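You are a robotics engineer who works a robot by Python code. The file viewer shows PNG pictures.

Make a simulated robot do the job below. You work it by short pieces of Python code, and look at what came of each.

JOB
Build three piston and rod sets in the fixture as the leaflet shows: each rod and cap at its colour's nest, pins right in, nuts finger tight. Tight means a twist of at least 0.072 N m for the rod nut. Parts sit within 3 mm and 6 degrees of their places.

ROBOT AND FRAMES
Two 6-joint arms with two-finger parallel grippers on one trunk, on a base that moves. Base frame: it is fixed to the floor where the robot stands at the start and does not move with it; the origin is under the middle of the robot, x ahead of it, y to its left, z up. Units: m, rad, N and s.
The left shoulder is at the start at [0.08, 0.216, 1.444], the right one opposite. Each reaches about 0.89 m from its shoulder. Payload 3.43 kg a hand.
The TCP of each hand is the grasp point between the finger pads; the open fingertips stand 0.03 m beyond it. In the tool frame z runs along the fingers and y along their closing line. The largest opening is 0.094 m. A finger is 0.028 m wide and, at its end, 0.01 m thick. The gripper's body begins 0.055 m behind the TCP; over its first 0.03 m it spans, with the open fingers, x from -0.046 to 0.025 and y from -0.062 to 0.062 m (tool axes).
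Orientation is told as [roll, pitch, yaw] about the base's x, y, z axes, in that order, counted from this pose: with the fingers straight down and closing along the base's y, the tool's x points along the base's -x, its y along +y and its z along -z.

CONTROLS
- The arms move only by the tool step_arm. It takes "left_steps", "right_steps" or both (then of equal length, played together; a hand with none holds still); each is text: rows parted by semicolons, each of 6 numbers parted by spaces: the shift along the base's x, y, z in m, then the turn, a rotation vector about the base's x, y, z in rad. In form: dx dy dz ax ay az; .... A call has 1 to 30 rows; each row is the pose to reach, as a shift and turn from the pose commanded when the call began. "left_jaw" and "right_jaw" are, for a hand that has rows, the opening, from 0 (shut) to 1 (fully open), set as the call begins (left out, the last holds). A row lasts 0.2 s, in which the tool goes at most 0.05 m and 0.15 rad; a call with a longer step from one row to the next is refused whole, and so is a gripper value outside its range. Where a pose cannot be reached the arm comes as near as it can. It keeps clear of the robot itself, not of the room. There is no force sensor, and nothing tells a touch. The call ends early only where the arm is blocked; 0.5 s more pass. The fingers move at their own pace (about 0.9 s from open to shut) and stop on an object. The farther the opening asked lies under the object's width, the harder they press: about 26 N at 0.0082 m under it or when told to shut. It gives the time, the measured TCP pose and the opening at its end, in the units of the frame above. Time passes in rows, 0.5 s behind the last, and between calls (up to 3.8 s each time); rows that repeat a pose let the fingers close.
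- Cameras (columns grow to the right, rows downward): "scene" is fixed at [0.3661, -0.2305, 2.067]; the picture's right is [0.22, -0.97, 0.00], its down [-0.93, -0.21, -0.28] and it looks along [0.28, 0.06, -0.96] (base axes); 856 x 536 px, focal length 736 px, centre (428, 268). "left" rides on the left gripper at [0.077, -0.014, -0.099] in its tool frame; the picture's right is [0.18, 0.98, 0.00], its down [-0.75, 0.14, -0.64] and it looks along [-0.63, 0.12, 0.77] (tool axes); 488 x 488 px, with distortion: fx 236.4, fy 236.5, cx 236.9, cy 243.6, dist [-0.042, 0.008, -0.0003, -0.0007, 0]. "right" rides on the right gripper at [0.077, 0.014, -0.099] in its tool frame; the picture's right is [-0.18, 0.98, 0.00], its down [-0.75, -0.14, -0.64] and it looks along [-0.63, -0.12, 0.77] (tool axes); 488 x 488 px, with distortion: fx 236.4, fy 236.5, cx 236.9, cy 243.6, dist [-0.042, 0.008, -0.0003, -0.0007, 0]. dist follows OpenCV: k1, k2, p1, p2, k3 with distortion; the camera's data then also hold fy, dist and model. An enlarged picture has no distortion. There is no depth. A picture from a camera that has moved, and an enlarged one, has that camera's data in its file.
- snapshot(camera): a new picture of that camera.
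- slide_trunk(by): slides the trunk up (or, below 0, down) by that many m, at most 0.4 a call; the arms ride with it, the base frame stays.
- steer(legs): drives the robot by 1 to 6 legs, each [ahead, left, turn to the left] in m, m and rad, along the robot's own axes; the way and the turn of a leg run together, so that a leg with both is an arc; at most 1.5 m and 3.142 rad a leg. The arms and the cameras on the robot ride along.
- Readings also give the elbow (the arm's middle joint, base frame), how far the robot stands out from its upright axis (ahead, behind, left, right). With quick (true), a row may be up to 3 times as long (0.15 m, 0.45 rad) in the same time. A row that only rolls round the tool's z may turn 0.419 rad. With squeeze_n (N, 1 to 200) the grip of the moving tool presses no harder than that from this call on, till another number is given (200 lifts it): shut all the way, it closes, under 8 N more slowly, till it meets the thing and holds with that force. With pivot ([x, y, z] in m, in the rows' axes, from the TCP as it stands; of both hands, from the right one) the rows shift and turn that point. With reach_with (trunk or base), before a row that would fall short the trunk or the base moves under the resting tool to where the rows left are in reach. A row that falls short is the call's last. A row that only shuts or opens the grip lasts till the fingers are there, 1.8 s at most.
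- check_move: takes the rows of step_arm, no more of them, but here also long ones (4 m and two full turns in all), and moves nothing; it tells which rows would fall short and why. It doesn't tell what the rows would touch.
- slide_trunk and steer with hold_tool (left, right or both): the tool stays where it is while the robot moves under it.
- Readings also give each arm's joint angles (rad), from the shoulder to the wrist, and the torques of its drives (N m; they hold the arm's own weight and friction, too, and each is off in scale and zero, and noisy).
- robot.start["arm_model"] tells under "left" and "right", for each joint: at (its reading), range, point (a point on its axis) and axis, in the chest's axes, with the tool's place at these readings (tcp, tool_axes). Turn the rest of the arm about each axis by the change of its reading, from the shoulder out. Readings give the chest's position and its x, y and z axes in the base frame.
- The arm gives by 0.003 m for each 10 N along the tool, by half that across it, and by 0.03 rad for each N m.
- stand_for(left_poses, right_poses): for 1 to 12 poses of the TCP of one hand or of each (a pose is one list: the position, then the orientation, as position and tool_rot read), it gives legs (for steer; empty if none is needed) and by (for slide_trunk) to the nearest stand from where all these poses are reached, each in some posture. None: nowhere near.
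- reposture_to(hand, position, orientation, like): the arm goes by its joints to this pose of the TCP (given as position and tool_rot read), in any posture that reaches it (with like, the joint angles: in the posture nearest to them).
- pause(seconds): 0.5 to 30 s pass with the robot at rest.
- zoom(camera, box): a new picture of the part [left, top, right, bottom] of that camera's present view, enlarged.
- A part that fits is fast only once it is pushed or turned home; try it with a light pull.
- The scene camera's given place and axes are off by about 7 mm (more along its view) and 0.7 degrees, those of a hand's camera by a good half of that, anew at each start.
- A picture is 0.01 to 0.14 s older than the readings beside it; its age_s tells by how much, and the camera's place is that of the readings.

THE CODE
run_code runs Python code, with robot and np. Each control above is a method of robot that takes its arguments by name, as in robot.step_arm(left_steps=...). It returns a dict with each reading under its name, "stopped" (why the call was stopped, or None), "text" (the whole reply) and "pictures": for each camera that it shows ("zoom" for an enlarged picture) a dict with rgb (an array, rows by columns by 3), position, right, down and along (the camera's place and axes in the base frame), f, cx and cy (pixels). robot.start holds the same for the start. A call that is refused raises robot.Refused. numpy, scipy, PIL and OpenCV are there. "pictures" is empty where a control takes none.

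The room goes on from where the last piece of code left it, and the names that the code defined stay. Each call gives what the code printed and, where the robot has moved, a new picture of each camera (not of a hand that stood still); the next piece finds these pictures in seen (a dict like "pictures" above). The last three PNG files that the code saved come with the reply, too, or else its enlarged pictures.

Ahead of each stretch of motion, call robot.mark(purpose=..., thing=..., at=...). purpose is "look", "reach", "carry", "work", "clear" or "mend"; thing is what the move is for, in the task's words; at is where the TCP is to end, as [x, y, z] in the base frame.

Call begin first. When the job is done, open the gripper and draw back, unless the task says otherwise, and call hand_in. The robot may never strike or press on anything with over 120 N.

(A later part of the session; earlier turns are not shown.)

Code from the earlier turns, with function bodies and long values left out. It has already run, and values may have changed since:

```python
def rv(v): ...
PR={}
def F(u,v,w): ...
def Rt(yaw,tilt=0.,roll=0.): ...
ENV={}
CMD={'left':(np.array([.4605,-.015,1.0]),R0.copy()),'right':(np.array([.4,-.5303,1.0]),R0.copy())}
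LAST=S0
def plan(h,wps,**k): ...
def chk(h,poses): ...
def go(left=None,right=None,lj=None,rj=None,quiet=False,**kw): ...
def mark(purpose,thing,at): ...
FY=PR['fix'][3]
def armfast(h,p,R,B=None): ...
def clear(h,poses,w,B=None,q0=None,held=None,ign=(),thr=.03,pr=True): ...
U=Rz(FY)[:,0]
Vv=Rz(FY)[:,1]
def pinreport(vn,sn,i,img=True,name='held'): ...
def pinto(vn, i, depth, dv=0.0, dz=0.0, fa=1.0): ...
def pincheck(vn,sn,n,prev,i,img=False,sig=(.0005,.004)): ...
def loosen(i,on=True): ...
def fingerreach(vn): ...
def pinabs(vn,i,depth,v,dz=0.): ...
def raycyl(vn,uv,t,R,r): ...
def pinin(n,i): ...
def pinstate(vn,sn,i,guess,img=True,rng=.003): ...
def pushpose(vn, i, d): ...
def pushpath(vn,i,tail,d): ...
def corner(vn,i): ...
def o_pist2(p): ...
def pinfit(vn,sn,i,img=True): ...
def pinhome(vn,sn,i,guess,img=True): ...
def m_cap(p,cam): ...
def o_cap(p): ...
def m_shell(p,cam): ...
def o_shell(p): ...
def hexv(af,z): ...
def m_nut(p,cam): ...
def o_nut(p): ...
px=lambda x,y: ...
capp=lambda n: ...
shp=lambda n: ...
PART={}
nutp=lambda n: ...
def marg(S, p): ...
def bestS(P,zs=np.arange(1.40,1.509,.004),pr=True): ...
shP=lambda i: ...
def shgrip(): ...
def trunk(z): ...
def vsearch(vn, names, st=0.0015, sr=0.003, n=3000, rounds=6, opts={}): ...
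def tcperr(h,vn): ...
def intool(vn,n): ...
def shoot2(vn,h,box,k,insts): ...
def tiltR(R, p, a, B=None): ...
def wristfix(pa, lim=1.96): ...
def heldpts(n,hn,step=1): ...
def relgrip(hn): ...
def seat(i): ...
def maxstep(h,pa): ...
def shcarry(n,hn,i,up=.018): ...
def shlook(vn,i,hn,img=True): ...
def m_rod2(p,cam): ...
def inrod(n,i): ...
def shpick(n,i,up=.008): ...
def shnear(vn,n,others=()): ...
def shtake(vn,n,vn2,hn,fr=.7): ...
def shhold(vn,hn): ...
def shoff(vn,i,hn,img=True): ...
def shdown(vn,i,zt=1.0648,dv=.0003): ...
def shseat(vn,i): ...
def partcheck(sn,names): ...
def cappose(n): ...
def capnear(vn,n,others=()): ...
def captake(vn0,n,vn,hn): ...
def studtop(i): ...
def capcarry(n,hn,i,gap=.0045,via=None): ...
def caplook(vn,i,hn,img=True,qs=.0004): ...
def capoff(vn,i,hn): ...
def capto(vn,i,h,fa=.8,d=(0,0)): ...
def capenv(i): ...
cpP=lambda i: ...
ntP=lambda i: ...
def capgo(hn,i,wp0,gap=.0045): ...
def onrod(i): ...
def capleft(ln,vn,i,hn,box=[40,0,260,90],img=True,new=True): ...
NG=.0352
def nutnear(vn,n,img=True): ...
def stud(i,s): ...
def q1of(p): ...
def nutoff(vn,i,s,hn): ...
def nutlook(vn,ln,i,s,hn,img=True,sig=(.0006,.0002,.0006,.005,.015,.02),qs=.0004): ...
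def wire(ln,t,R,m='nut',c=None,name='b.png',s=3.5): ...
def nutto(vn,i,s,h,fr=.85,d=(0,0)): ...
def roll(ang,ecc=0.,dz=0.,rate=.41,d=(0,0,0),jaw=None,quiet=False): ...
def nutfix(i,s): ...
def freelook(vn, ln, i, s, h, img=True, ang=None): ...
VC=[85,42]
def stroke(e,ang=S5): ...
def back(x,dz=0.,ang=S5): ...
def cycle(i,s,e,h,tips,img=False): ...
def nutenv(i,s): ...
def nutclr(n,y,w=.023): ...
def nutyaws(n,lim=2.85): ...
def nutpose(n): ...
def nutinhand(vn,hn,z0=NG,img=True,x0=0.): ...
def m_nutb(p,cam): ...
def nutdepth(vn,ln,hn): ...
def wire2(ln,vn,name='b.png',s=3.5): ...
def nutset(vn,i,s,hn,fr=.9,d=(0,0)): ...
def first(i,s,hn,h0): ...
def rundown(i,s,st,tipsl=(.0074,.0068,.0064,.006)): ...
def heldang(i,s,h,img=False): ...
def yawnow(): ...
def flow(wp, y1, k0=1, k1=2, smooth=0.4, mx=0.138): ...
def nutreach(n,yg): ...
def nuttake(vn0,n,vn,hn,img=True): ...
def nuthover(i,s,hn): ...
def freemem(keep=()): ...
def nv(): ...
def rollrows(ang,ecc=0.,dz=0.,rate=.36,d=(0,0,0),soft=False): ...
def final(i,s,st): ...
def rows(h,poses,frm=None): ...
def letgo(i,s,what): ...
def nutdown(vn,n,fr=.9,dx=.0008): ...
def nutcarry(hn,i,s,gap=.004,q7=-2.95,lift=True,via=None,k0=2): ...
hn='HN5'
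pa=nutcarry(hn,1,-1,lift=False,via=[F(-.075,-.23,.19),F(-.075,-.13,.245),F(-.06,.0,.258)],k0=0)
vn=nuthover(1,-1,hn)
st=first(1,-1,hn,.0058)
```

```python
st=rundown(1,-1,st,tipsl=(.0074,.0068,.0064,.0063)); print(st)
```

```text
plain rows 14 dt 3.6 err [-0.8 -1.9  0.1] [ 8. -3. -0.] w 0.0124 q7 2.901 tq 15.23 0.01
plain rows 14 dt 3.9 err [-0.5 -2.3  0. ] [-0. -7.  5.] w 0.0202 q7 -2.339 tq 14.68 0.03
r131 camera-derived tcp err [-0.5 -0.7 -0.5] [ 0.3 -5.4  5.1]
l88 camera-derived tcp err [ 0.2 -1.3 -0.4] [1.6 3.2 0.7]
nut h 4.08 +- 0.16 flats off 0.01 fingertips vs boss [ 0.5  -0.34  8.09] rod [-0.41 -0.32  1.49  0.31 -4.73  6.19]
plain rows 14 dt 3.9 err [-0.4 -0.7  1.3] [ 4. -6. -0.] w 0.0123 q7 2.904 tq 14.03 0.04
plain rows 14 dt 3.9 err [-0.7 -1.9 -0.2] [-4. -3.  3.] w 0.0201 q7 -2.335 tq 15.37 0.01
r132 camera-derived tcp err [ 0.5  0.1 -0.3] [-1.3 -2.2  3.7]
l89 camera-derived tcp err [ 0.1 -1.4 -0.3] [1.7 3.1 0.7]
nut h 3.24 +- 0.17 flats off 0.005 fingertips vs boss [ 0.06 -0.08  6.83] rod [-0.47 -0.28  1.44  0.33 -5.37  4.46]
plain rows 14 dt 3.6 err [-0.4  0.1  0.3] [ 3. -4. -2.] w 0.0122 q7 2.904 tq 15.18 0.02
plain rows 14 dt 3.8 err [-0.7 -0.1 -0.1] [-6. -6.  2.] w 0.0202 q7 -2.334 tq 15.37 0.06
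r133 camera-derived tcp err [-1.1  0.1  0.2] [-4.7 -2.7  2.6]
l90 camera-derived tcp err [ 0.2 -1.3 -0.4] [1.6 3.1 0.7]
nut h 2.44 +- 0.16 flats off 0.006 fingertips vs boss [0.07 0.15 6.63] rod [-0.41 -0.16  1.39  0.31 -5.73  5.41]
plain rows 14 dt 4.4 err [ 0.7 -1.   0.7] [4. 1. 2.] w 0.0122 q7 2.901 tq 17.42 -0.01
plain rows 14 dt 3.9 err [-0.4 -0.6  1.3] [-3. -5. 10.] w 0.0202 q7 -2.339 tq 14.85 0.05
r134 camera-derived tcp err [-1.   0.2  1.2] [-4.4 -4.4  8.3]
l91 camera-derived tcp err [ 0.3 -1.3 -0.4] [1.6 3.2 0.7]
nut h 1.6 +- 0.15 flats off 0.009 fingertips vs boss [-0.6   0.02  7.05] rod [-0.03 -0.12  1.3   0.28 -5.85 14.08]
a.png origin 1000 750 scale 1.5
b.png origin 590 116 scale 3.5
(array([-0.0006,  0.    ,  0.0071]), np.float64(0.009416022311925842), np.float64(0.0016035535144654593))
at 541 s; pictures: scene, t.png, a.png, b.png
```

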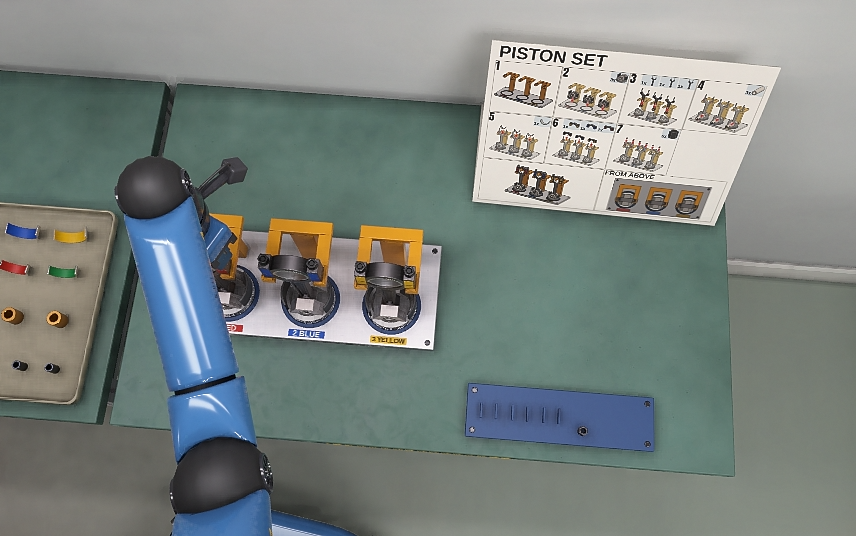

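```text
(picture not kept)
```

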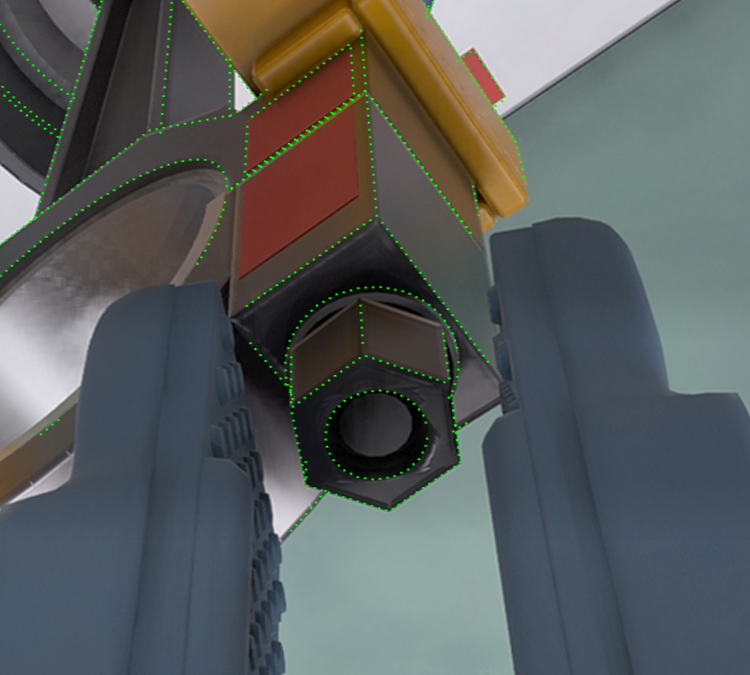

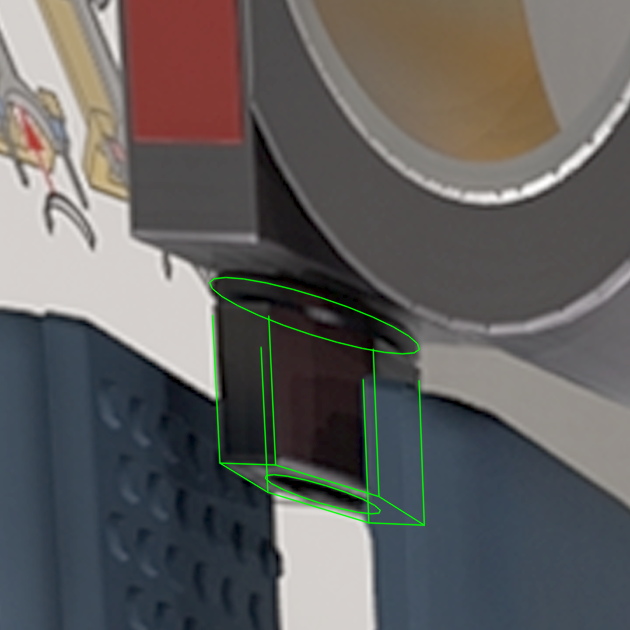

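```python
lag=final(1,-1,st); print(lag)
```

```text
plain rows 16 dt 4.6 err [-0.8 -0.2  1.9] [ 5. -3.  7.] w 0.0124 q7 2.969 tq 15.18 0.15
twist reading 0.15
r135 camera-derived tcp err [-1.4  1.4  0.6] [ 4.7 -3.5  8.9]
nut h 0.74 +- 0.3 flats off -0.137 fingertips vs boss [-0.03  0.3   6.78] rod [-0.09  0.17  1.27  0.29 -6.74 -5.87]
nut lags the hand by 0.156 h 0.66
a.png origin 1000 750 scale 1.4
0.15602252214701506
at 546 s; pictures: scene, right, t.png, a.png
```

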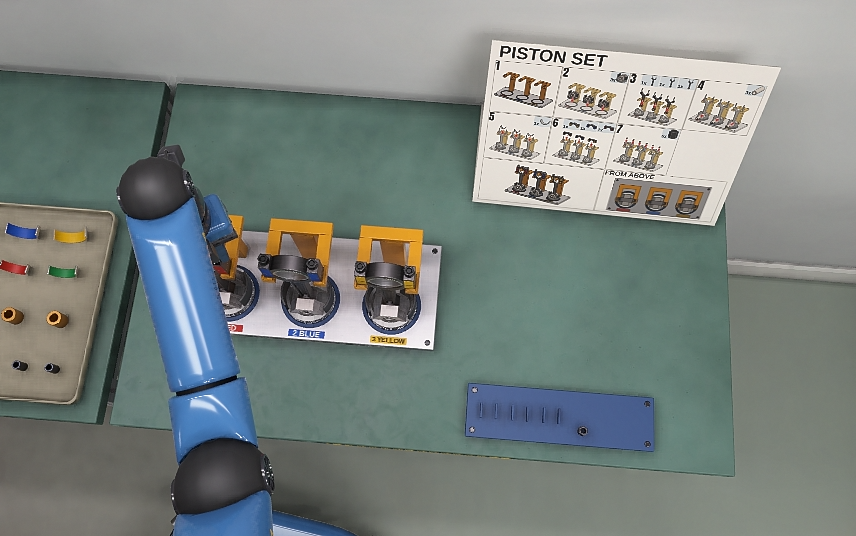

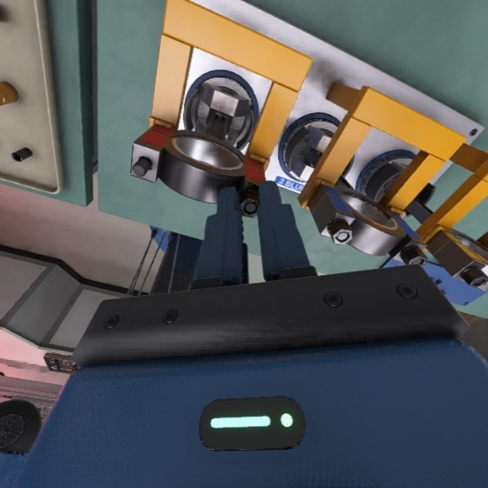

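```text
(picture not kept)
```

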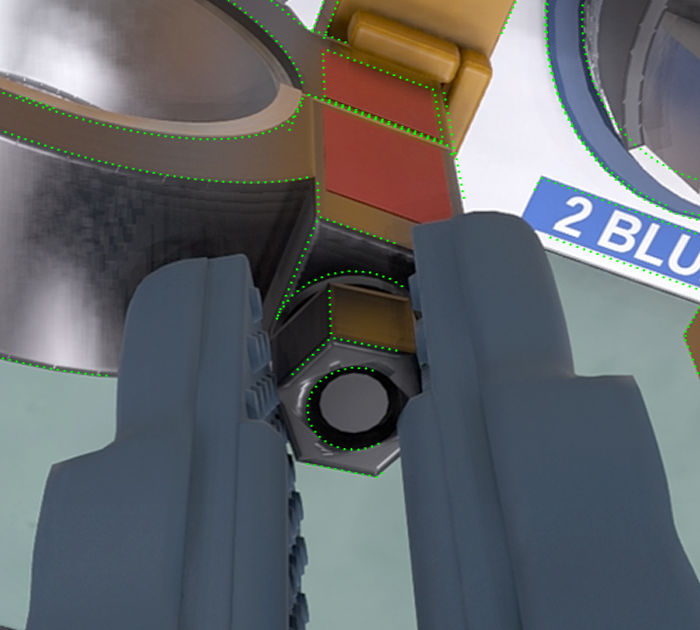

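```python
letgo(1,-1,'nut on the red rod')
n='N1'; yg=nutyaws(n)[2]; print(nutyaws(n)); pg=nutp(n)(PR,None)[0]+[0,0,NG]; p0,Q=CMD['right']
wp=[(p0+[0,0,.017],.07),(p0+[0,0,.02]-.035*U-.025*Vv,.17),(F(-.065,0.,.258),.22),(F(-.075,-.13,.24),.22),(F(-.08,-.27,.18),.22),(pg+[0,.012,.06],.22),(pg+[0,0,.025],.16),(pg+[0,0,.008],.07)]
pa=flow(wp,yg); qs=clear('right',pa[2:],.023,thr=.025); chk('right',pa+[(pg,pa[-1][1])])
```

```text
right t 547.0 stop None pos [0.605, 0.1279, 1.1162] err mm [-0.4 -1.   0.1] rot mrad [ 5. -2. -1.] w 0.0216 chest [-0.0045, 0.0571, 1.5055]
[np.float64(2.2492242169506977), np.float64(1.2020266657541003), np.float64(0.1548291145575026)]
rows 24 turn 2.63 lean 0.19 (np.float64(0.036), 0.138)
right ik err 0.0 q end [ 0.59  0.54  0.84  0.   -1.38 -0.74] max dq 0.2 lim margin [1.28 1.46 0.8  2.86 0.05 0.24]
   finger-N1 2@21, finger-NF1-1 12@0, finger-Q1t-1 12@0, finger-tray 14@21, finger-cr2-1 16@21, finger-K1 18@0, finger-NF21 20@2, finger-table 21@21, finger-Q2t1 23@2, finger-K2 24@1
every row is in reach
at 547 s; pictures: scene, right
```

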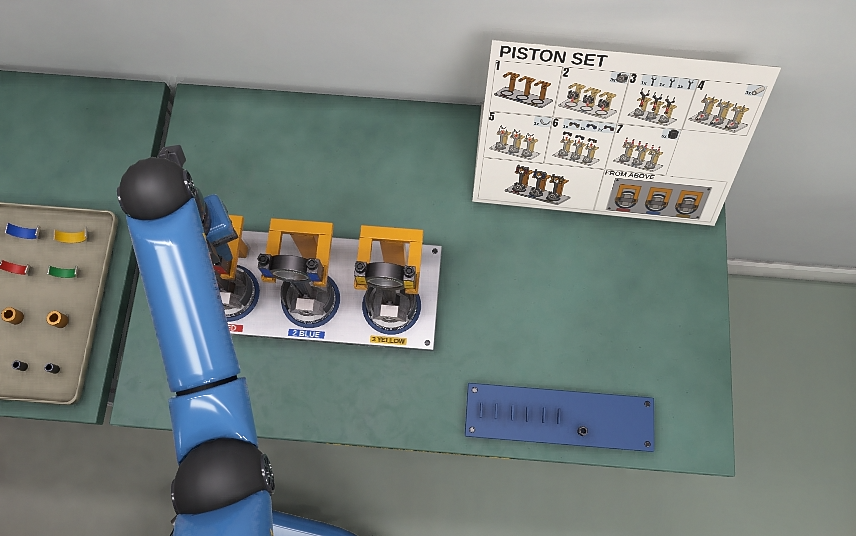

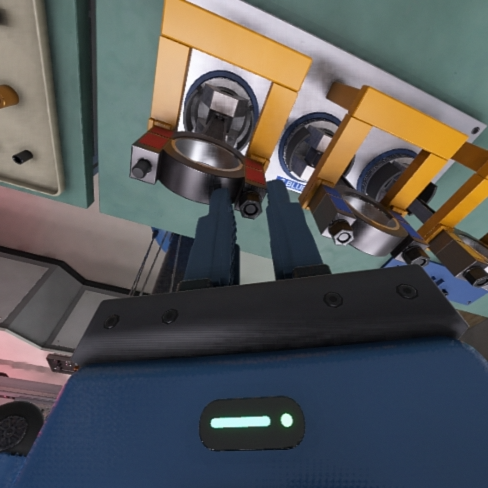

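```python
mark('reach','nut',pg); go(right=pa); print(list(PART), list(ENV)); nutnear(nv()[0],'N1')
```

```text
right t 552.2 stop None pos [0.5094, -0.4468, 0.9113] err mm [ 0.8 -0.9 -1. ] rot mrad [2. 5. 3.] w 0.0216 chest [-0.0044, 0.0568, 1.5055]
['C3', 'C1', 'C2', 'SA', 'SB', 'SC', 'N0', 'N1', 'N2', 'N3', 'N4', 'N5'] ['table', 'plate', 'wall', 'post1', 'bar1', 'armL1', 'armR1', 'post2', 'bar2', 'armL2', 'armR2', 'post3', 'bar3', 'armL3', 'armR3', 'tray', 'leaflet', 'n2', 'n1', 'n3', 'Q2a', 'Q2s', 'Q2t1', 'Q2t-1', 'Q3a', 'Q3s', 'Q3t1', 'Q3t-1', 'Q1a', 'Q1s', 'Q1t1', 'Q1t-1', 'cr01', 'cr0-1', 'cr11', 'cr1-1', 'cr21', 'cr2-1', 'N1', 'K1', 'K2', 'K3', 'NF3-1', 'NF31', 'NF2-1', 'NF21', 'NF1-1']
r136 camera-derived tcp err [ 0.4  0.7 -0.4] [1.5 5.7 3.8]
('r136', 'N1') 123 med 0.34; 
true tcp err [ 0.7  0.6 -1.2] [1.5 6.1 3.8]
1.99 nut in tool [ 0.53 -0.55 41.99] flat angle 0.01
a.png origin 700 500 scale 0.85
at 552 s; pictures: scene, right, a.png
```

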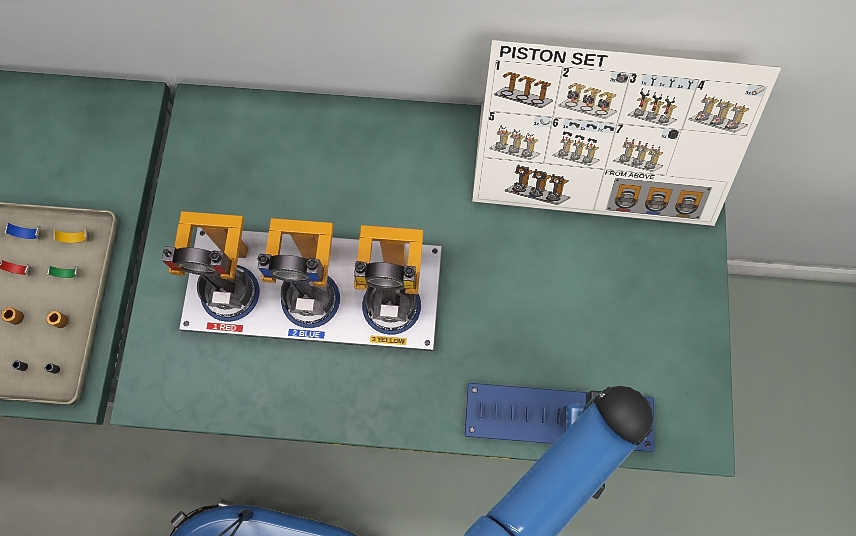

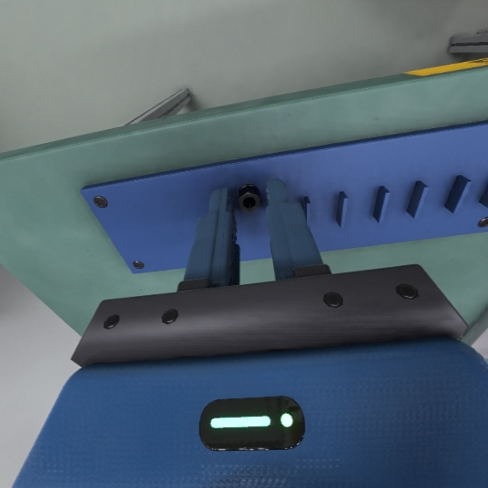

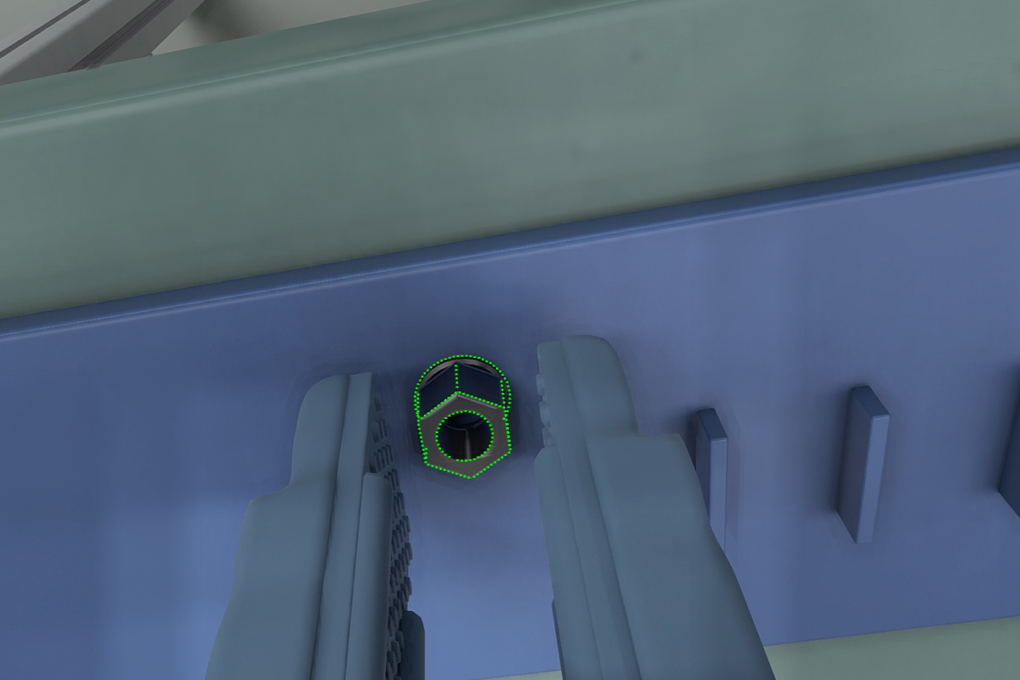

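```python
vn=f'r{VC[0]}'; hn='HN6'; print(clear('right',[(pg,CMD['right'][1])],.023,thr=.02) and ''); nutdown(vn,'N1',dx=.0002); nuttake(vn,'N1',nv()[0],hn)
pa=nutcarry(hn,1,1,via=[F(-.085,-.27,.18),F(-.075,-.13,.245),F(-.065,.06,.258)])
```

```text
right ik err 0.0 q end [ 0.59  0.55  0.79  0.   -1.34 -0.74] max dq  lim margin [1.28 1.61 0.76 2.86 0.66 2.26]
   finger-N1 1@0, finger-tray 6@0, finger-table 13@0, finger-cr2-1 15@0

right t 552.9 stop None pos [0.5071, -0.4467, 0.9056] err mm [-0.8 -0.2  0.1] rot mrad [2. 5. 3.] w 0.0216 chest [-0.0043, 0.0568, 1.5054]
right t 553.7 stop None pos [0.508, -0.4477, 0.9045] err mm [ 0.1 -1.2 -1. ] rot mrad [2. 5. 3.] w 0.0121 chest [-0.0043, 0.0569, 1.5055]
r137 camera-derived tcp err [-1.6  0.7  0.5] [1.9 5.8 2.1]
hold [ 0.3   0.02 35.08  0.   -0.63  8.6 ] [ 0.28  0.08  0.45  2.95  3.92 12.92]
a.png origin 1300 950 scale 1.5
rows 29 turn 3.39 lean 0.19 (np.float64(0.032), 0.14)
right ik err 0.0 q end [-0.59  0.91  0.85  0.   -1.76 -2.95] max dq 0.14 lim margin [1.28 1.25 0.79 2.86 0.05 0.05]
   held-Q1t1 3@28, held-tray 6@0, finger-Q1t1 8@28, held-K1 10@28, finger-tray 11@0, held-table 13@0, finger-K1 15@28
every row is in reach
at 554 s; pictures: scene, right, a.png
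```

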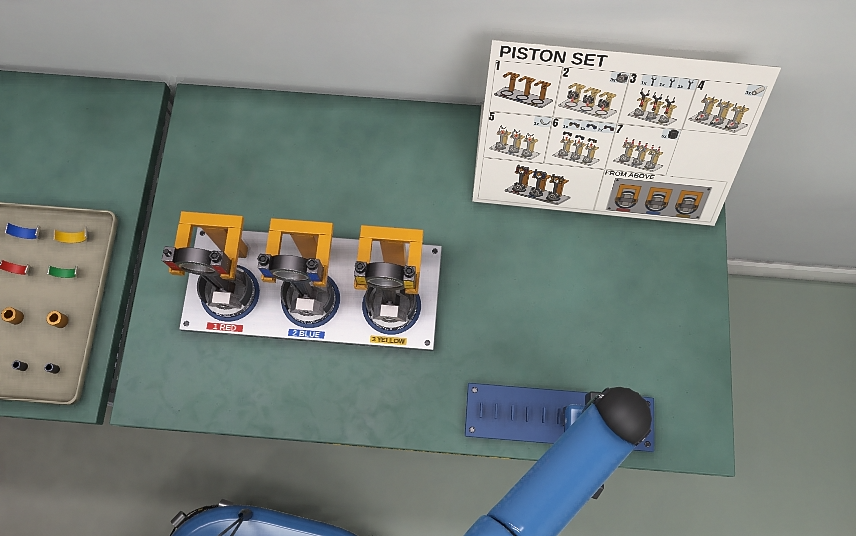

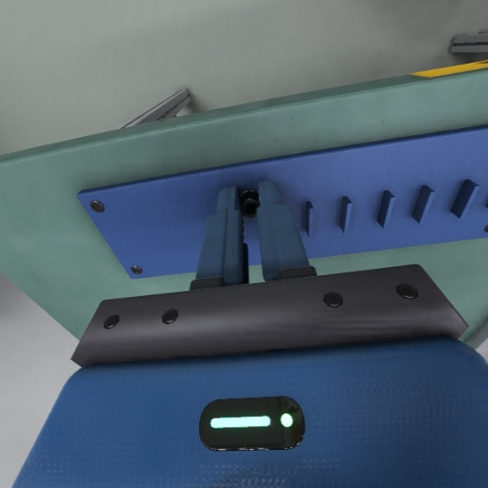

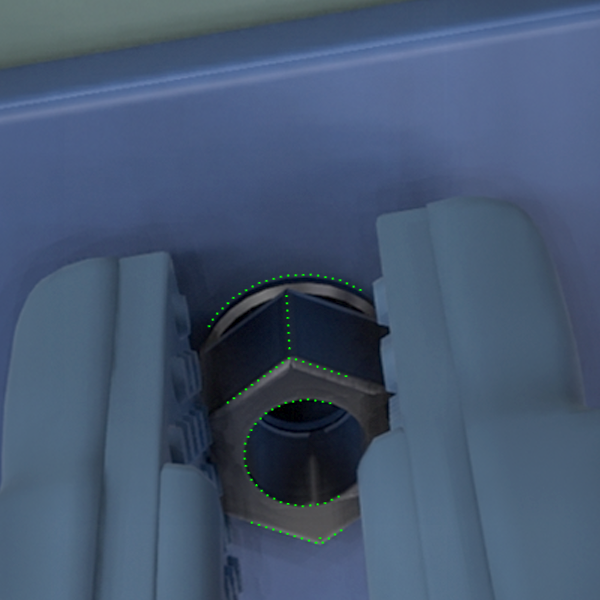

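```python
mark('carry','nut',pa[-1][0]); go(right=pa); vn=nuthover(1,1,hn)
```

```text
right t 559.9 stop None pos [0.5946, 0.1934, 1.1311] err mm [-0.8 -0.3  0.2] rot mrad [ 2. -6. -0.] w 0.0121 chest [-0.0043, 0.0571, 1.5055]
r138 camera-derived tcp err [-0.3 -0.7 -0.6] [ 2.5 -4.9  1.8]
l95 camera-derived tcp err [ 0.2 -1.3 -0.4] [1.6 3.2 0.7]
('r138', 'Q1') 341 med 0.59; ('r138', 'K1') 313 med 0.77; ('r138', 'fix') 1263 med 0.39; ('r138', 'held') 59 med 0.52; ('l95', 'Q1') 108 med 0.37; ('l95', 'K1') 307 med 0.4; 
true tcp err [-0.9 -2.7 -0.4] [ 1.7 -6.   0.5]
nut vs seat [-1.09 -2.64 14.84] axis [-5. -0.] tcp axis vs stud [-1.4  -2.69 19.96] rod [-0.13  0.32  1.16  0.37 -6.72 -8.54] hold [ 0.28  0.03 35.12 -0.06 -1.61 11.29]
depth shift 1.4 score 19.9
nut vs seat [-1.85 -2.8  13.45] axis [-4.  0.] tcp axis vs stud [-1.4  -2.69 19.96] rod [-0.13  0.32  1.16  0.37 -6.72 -8.54] hold [-0.51 -0.01 36.51 -0.39 -2.48  9.56]
b.png origin 750 178 scale 4
at 560 s; pictures: scene, right, t.png, b.png
```

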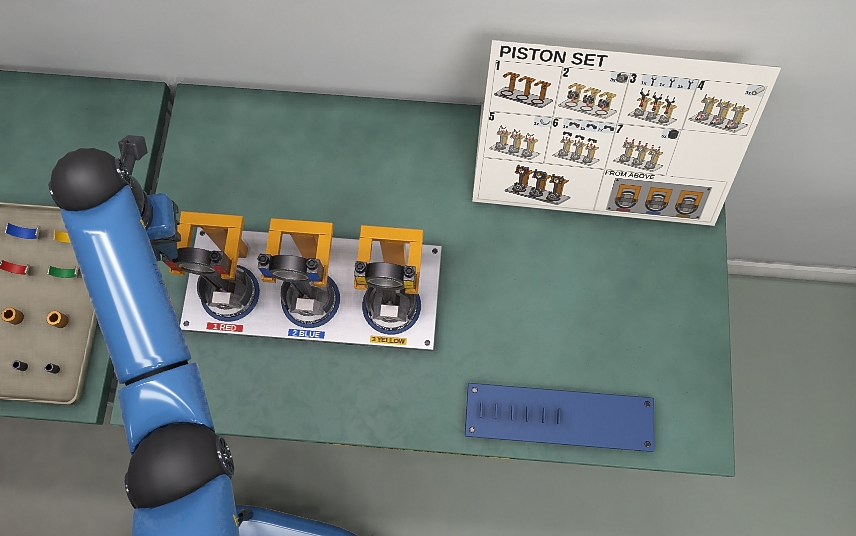

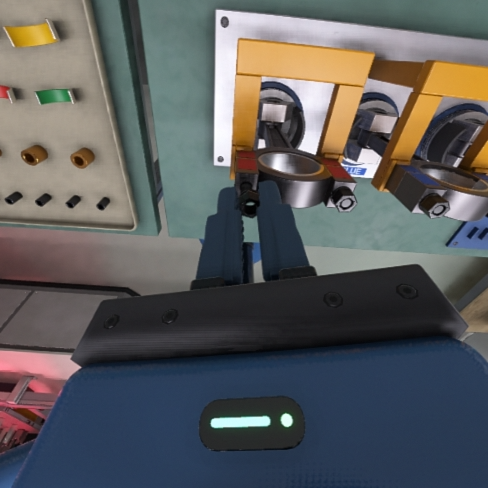

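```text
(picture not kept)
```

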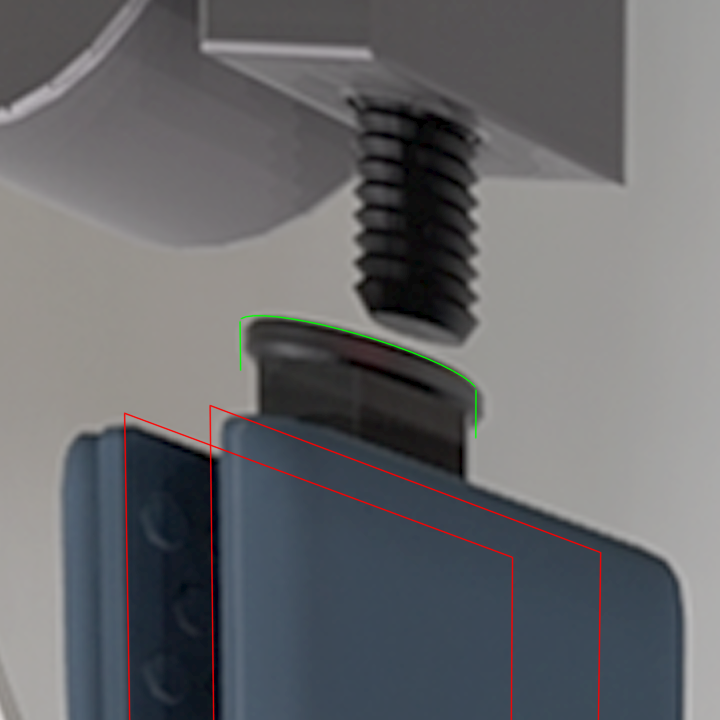

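```python
res=nutset(vn,1,1,hn,fr=.84)
```

```text
move [ 1.56  2.35 -9.85]
right t 561.3 stop None pos [0.5966, 0.1951, 1.124] err mm [-0.1 -1.2  2.9] rot mrad [ 2. -6. -0.] w 0.0121 chest [-0.0049, 0.0572, 1.5055]
r139 camera-derived tcp err [-1.1 -0.2  0.9] [ 2.6 -3.9  1.6]
l96 camera-derived tcp err [-0.3 -1.3 -0.3] [1.6 2.7 0.7]
('r139', 'Q1') 350 med 0.69; ('r139', 'K1') 280 med 0.75; ('r139', 'fix') 1229 med 0.38; ('r139', 'held') 59 med 0.26; ('l96', 'Q1') 91 med 0.38; ('l96', 'K1') 295 med 0.42; 
true tcp err [-0.4 -2.6  1.5] [ 2.4 -6.5 -0.4]
nut vs seat [ 0.14 -0.42  5.43] axis [-4. -0.] tcp axis vs stud [ 0.6  -0.34 11.92] rod [-0.05  0.39  1.27  0.5  -6.51 -7.24] hold [-0.51 -0.04 36.49 -0.71 -3.09 10.53]
b.png origin 762 143 scale 3.5
[1.37, 14.7, 0.23, 7.45, -0.08, -0.01, 0.0]
at 561 s; pictures: scene, right, t.png, b.png
```

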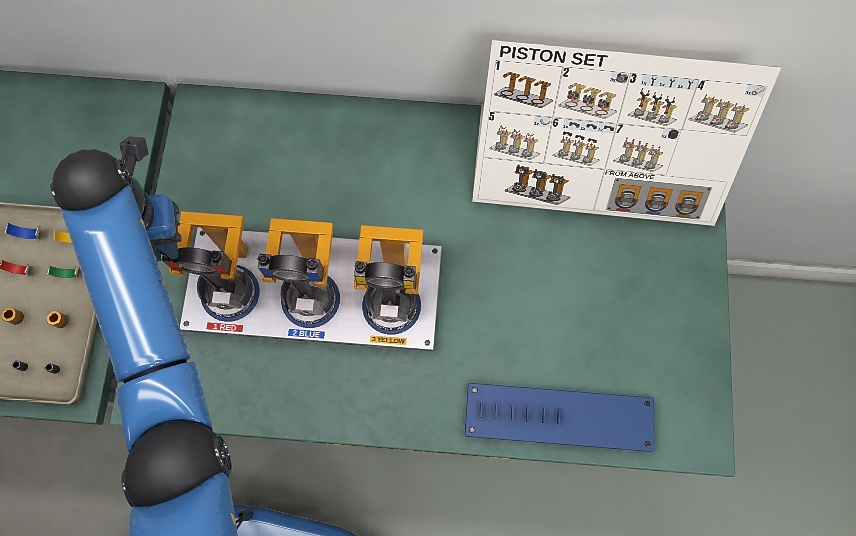

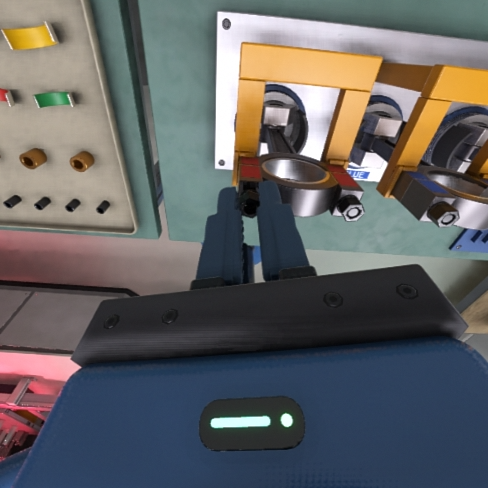

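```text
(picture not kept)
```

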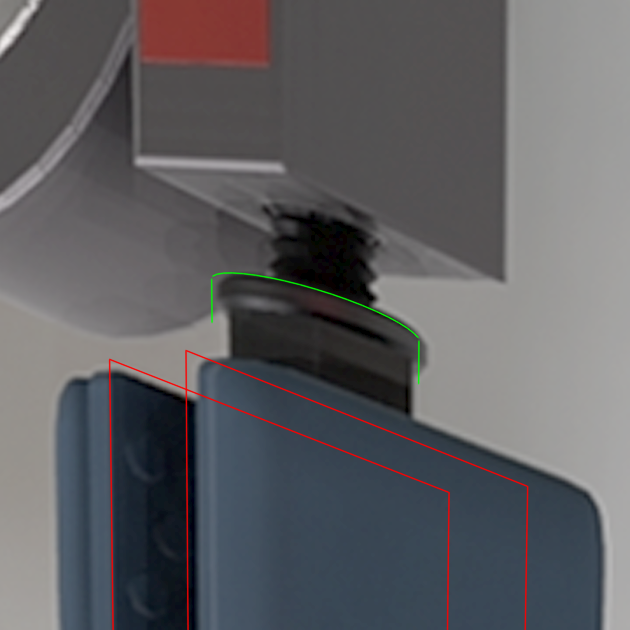

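```python
st=first(1,1,hn,.0058); print(st)
```

```text
plain rows 16 dt 3.6 err [-0.9 -1.3  1.2] [ 8. -5.  0.] w 0.0121 q7 2.901 tq 15.46 0.0
plain rows 14 dt 3.7 err [ 1.5 -0.4  1.7] [ -7. -12.  -1.] w 0.02 q7 -2.337 tq 15.54 0.05
r140 camera-derived tcp err [ 1.   0.1 -0.1] [ -5.6 -10.1   2.9]
l97 camera-derived tcp err [ 0.2 -1.3 -0.4] [1.6 3.1 0.6]
nut h 4.61 +- 0.17 flats off 0.016 fingertips vs boss [ 1.58 -0.58  8.78] rod [-0.18  0.16  1.2   0.42 -7.07 -7.56]
(array([ 0.0016, -0.0006,  0.0088]), np.float64(0.015549885296941901), np.float64(0.0046074903774334045))
at 569 s; pictures: scene, right, t.png
```

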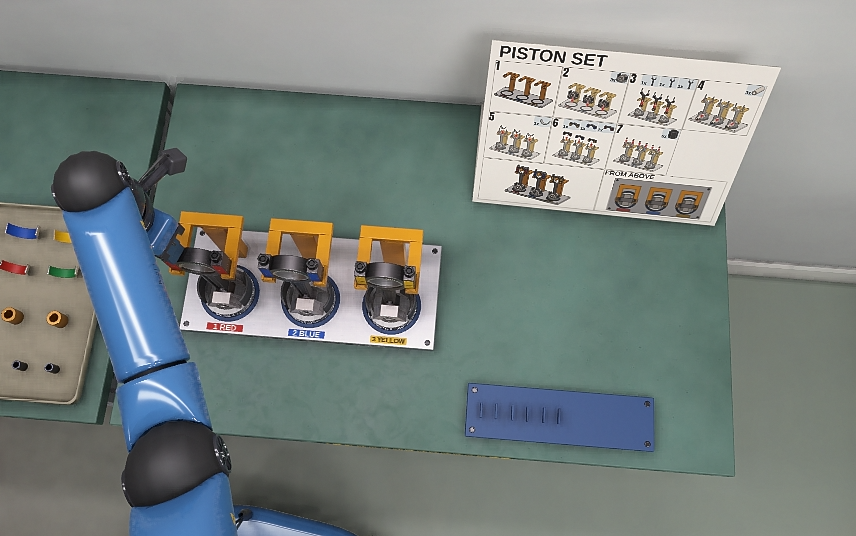

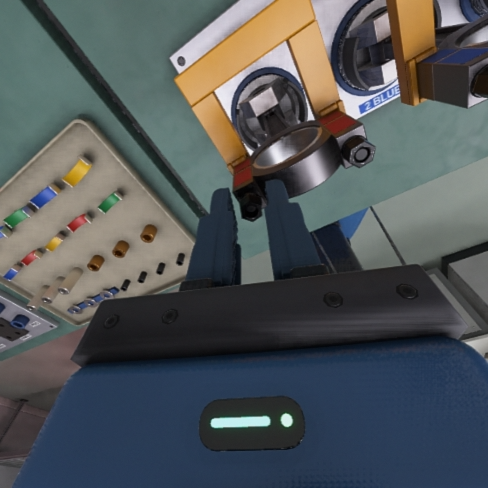

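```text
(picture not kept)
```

```python
st=rundown(1,1,st,tipsl=(.0074,.0068,.0064,.0063)); print(st)
```

```text
plain rows 14 dt 4.2 err [ 0.9 -1.8 -1.1] [ 5. -5. -1.] w 0.0126 q7 2.901 tq 18.14 -0.03
plain rows 14 dt 4.1 err [0.5 0.5 1. ] [ 2. -5.  2.] w 0.0202 q7 -2.335 tq 16.31 0.0
r141 camera-derived tcp err [-0.7  1.3  0.6] [-1.2 -3.7  6.1]
l98 camera-derived tcp err [ 0.3 -1.3 -0.5] [1.6 3.2 0.7]
nut h 3.76 +- 0.17 flats off 0.01 fingertips vs boss [-0.22  0.77  8.42] rod [-0.4   0.46  1.18  0.43 -7.49 -0.14]
plain rows 14 dt 3.9 err [ 2.  -0.1  1.1] [ 4. -3. -2.] w 0.0123 q7 2.904 tq 16.68 0.03
plain rows 14 dt 4.4 err [-0. -1.  1.] [-2. -2.  0.] w 0.0204 q7 -2.334 tq 16.03 0.05
r142 camera-derived tcp err [ 0.2 -0.5 -0.4] [-0.9 -2.5 -2.2]
l99 camera-derived tcp err [ 0.3 -1.3 -0.5] [1.6 3.2 0.7]
nut h 2.97 +- 0.18 flats off 0.01 fingertips vs boss [-0.65 -0.68  6.41] rod [-0.42  0.5   1.08  0.47 -7.87 -1.69]
plain rows 14 dt 3.9 err [ 0.1 -1.3  1.9] [ 1. -3. -1.] w 0.0121 q7 2.902 tq 15.9 0.03
plain rows 14 dt 3.9 err [-0.4 -0.1  1.7] [-6. -5.  1.] w 0.0203 q7 -2.335 tq 16.41 0.05
r143 camera-derived tcp err [-0.7  0.5  0.2] [-4.5 -4.   5. ]
l100 camera-derived tcp err [ 0.2 -1.4 -0.4] [1.7 3.1 0.7]
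nut h 2.15 +- 0.17 flats off 0.012 fingertips vs boss [0.12 0.15 7.32] rod [-0.54  0.26  1.06  0.52 -7.76  0.35]
plain rows 14 dt 3.9 err [ 0.2 -1.1  0.1] [ 6. -8. -5.] w 0.0122 q7 2.904 tq 15.93 0.02
plain rows 14 dt 3.9 err [-0.2 -0.7  1.9] [-2. -1.  4.] w 0.0202 q7 -2.34 tq 16.18 0.01
r144 camera-derived tcp err [-1.3  0.2  0.5] [-1.  -1.1  7.1]
l101 camera-derived tcp err [ 0.2 -1.3 -0.4] [1.6 3.1 0.7]
nut h 1.35 +- 0.17 flats off 0.016 fingertips vs boss [-0.3  -0.17  6.11] rod [-0.47  0.07  1.03  0.52 -8.08 -1.87]
a.png origin 1000 750 scale 1.5
b.png origin 761 123 scale 3.5
(array([-0.0003, -0.0002,  0.0061]), np.float64(0.01565699914377261), np.float64(0.0013539340864336695))
at 601 s; pictures: scene, t.png, a.png, b.png
```

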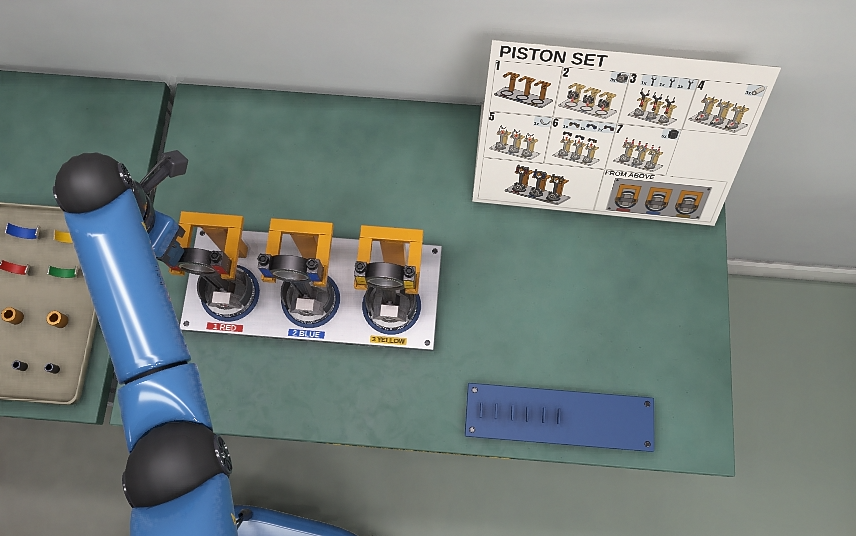

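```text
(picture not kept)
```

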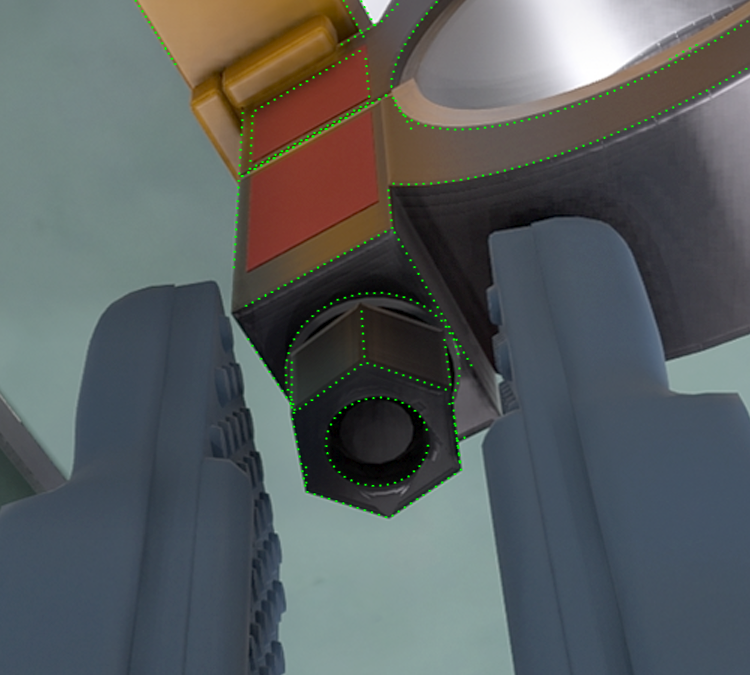

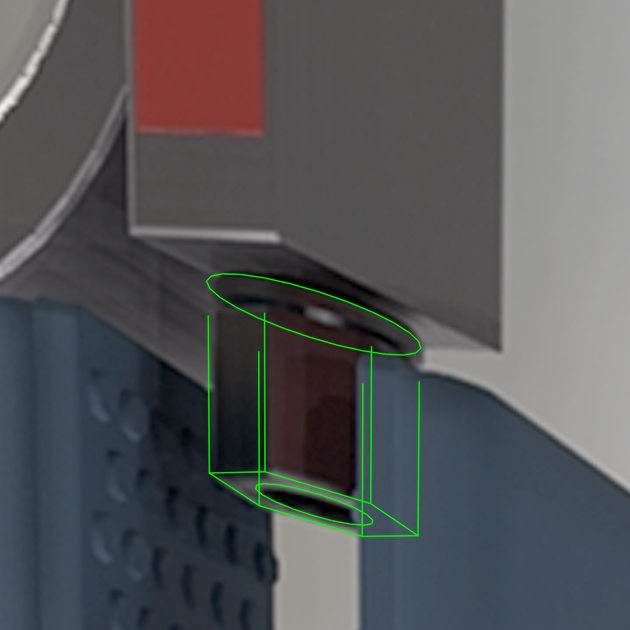

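```python
lag=final(1,1,st); print(lag)
```

```text
plain rows 16 dt 4.3 err [ 1.3 -1.2  1.4] [ 7. -4. 11.] w 0.0127 q7 2.965 tq 14.59 0.21
twist reading 0.21
r145 camera-derived tcp err [1.  0.2 2.4] [ 5.1 -3.5 10.8]
nut h 0.58 +- 0.29 flats off -0.078 fingertips vs boss [ 0.   -0.25  5.16] rod [-0.13  0.14  0.99  0.49 -7.75 -7.74]
nut lags the hand by 0.151 h 0.54
a.png origin 1000 750 scale 1.4
0.15080398082621815
at 605 s; pictures: scene, right, t.png, a.png
```

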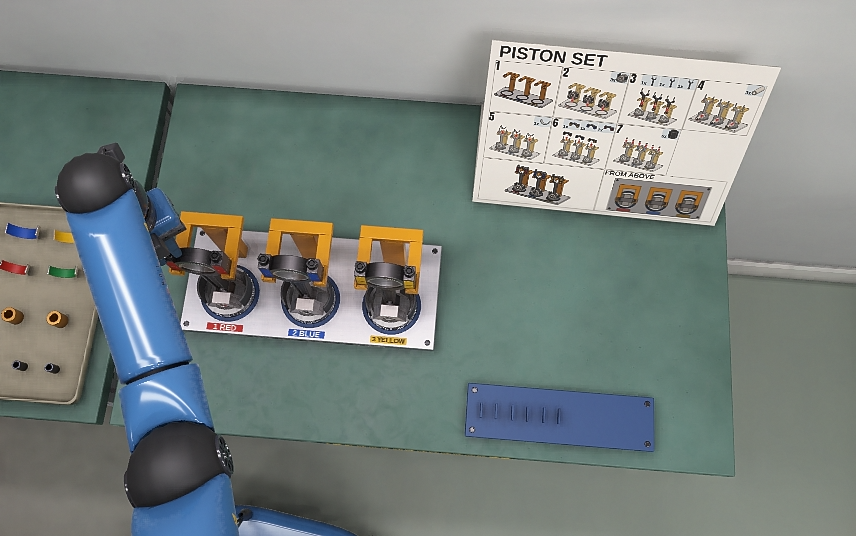

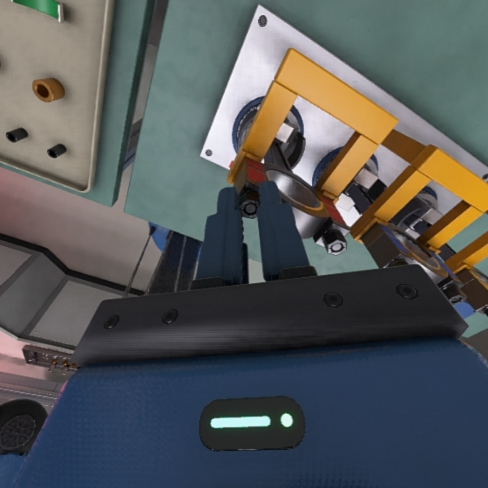

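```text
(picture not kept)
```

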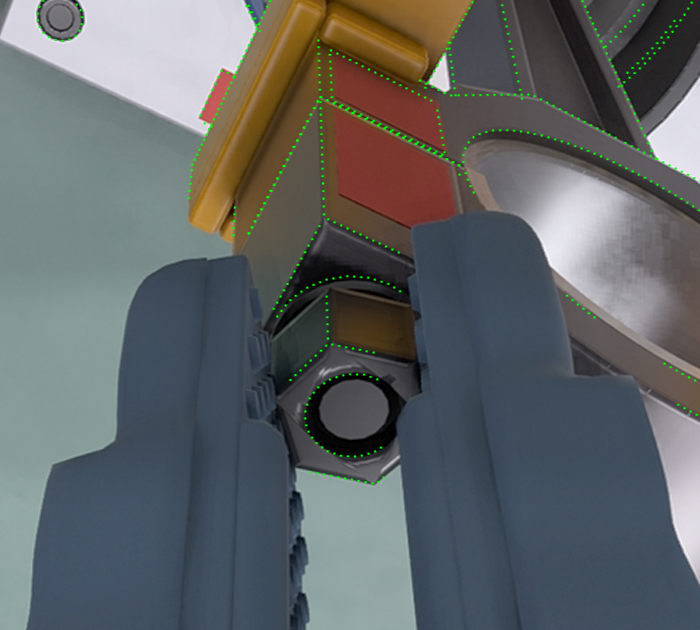

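```python
nutenv(1,1); p0,Q=CMD['right']; y0=yawnow()
lift=[(p0,Q)]+plan('right',[(p0+[0,0,.035],Q,.08)],smooth=.2)
pl=lift[-1][0]; pe=F(-.175,-.055,.235); n=21
t=np.arange(1,n+1)/n; w=np.ones(n); w[0]=w[-1]=.5; f=np.cumsum(w)/w.sum(); sm=t*t*(3-2*t)
c1=pl-.09*U+[0,0,.015]-.02*Vv
ret=[((1-s)**2*pl+2*s*(1-s)*c1+s*s*pe, rv(-.78*s*Vv)@Rt(y0+x*(FY-y0),0)) for s,x in zip(sm,f)]
print(y0,len(lift)); old=CMD['right']; 
qs=clear('right',lift[2:],.022,thr=.012); qs=clear('right',ret,.094,thr=.05,q0=qs[-1])
print(maxstep('right',lift+ret)); chk('right',lift+ret)
print(armfast('right',*ret[-1]))
```

```text
-2.3773481332218385 4
right ik err 0.0 q end [-0.59  0.92  0.88  0.   -1.8   2.97] max dq 0.02 lim margin [1.27 1.24 0.82 2.86 0.2  0.03]
   
right ik err 0.0 q end [-0.34 -0.24  2.27 -0.14 -1.27  0.18] max dq 0.15 lim margin [1.24 0.92 0.29 2.64 0.12 0.09]
   finger-NF1-1 33@0, finger-K1 35@0, finger-Q1t-1 36@0, finger-NF11 40@5, finger-Q1t1 41@5
(np.float64(0.023), 0.138)
every row is in reach
{'S': array([ 0.0742, -0.1559,  1.5062]), 'E': array([ 0.0288, -0.1719,  1.1451]), 'W': array([ 0.3116, -0.0724,  1.2558]), 'fd': array([0.8412, 0.2959, 0.4525]), 'q2': np.float64(-0.23459365635233953), 'q4': np.float64(2.274938702457828), 'q6': np.float64(1.2729504635777138), 'reach': np.float64(0.32884810928589603)}
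at 605 s; pictures: scene
```

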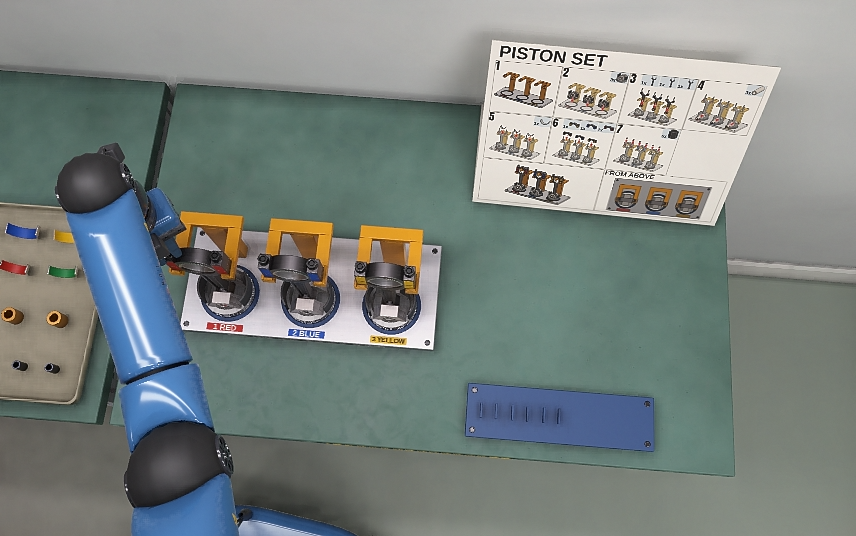

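```python
pe=F(-.15,-.067,.225)
ret=[((1-s)**2*pl+2*s*(1-s)*c1+s*s*pe, rv(-.66*s*Vv)@Rt(y0+x*(FY-y0),0)) for s,x in zip(sm,f)]
a=armfast('right',*ret[-1]); print(a['E'],a['q4'],a['q6'])
qs=clear('right',ret,.094,thr=.08)
txt=robot.check_move(right_steps=rows('right',lift+ret))['text']; print(txt)
if 'every row is in reach' in txt and a['E'][0]>.06:
    mark('clear','nut on the red rod',pl); go(right=lift,rj=.235)
    print('width',LAST['right_width'])
    mark('clear','piston and rod sets',pe); go(right=ret,rj=1.)
```

```text
[ 0.0708 -0.1568  1.1419] 2.183507370758908 1.4162368554707458
right ik err 0.0 q end [-0.27 -0.11  2.18 -0.08 -1.42  0.11] max dq 0.16 lim margin [1.25 1.04 0.38 2.69 0.11 0.09]
   finger-NF1-1 33@0, finger-K1 35@0, finger-Q1t-1 36@0, finger-NF11 38@5, finger-Q1t1 39@6, finger-NF21 64@13, finger-K2 65@13, finger-Q2t1 67@13, finger-Q1a 68@0
every row is in reach
right t 606.4 stop None pos [0.5946, 0.1941, 1.1503] err mm [-0.8 -2.1  0.7] rot mrad [ 6. -6.  0.] w 0.0226 chest [-0.0044, 0.0569, 1.5054]
width 0.0226
right t 611.0 stop None pos [0.4812, -0.0616, 1.1016] err mm [ 0.4 -1.3  1.6] rot mrad [-3.  8.  7.] w 0.0935 chest [-0.0042, 0.0568, 1.5054]
at 611 s; pictures: scene, right
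```

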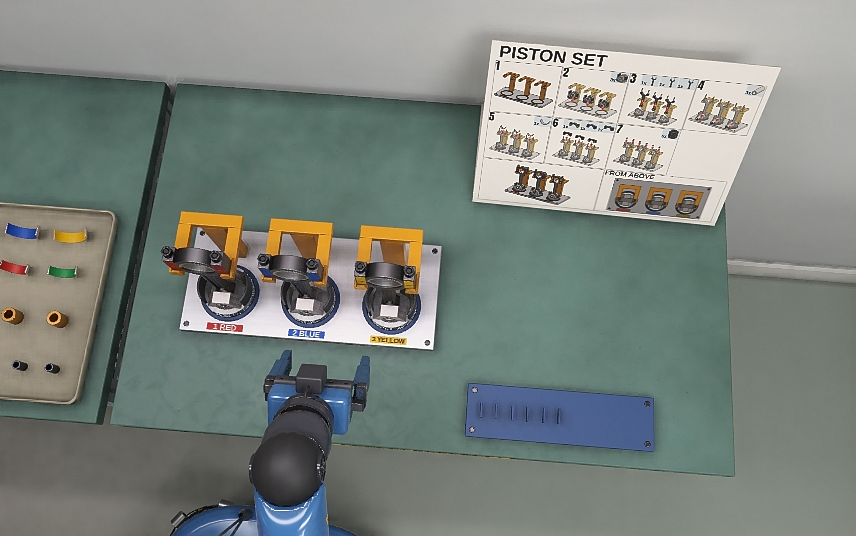

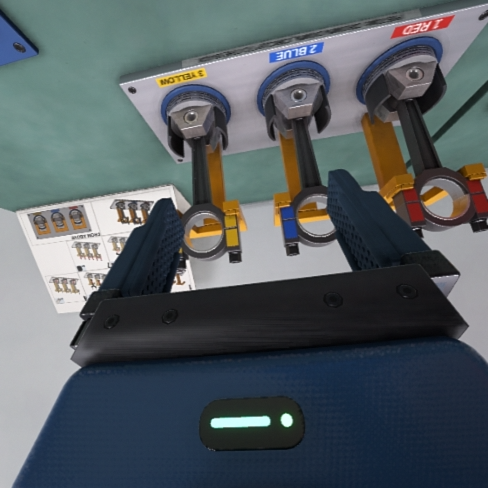

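```python
from PIL import Image
nv()
ims=[]
for box in ([152,75,234,157],[256,52,338,134],[368,35,450,117]):
    r=robot.zoom(camera='right',box=box); ims.append(Image.fromarray(r['pictures']['zoom']['rgb']).rotate(180).resize((488,488)))
W=Image.new('RGB',(488*3,976))
for k,im in enumerate(ims[::-1]): W.paste(im,(488*k,488))
ims=[]
for box in ([168,182,258,272],[268,172,358,262],[383,145,488,250]):
    r=robot.zoom(camera='right',box=box); ims.append(Image.fromarray(r['pictures']['zoom']['rgb']).rotate(180).resize((488,488)))
for k,im in enumerate(ims[::-1]): W.paste(im,(488*k,0))
W.save('a.png')
r=robot.zoom(camera='scene',box=[150,195,450,360]); Image.fromarray(r['pictures']['zoom']['rgb']).resize((1400,770),Image.LANCZOS).save('b.png')
r=robot.zoom(camera='left',box=[15,0,165,60]); im=Image.fromarray(r['pictures']['zoom']['rgb']).rotate(180); im.resize((1400,int(1400*im.height/im.width)),Image.LANCZOS).save('c.png')
```

```text
at 611 s; pictures: a.png, b.png, c.png
```

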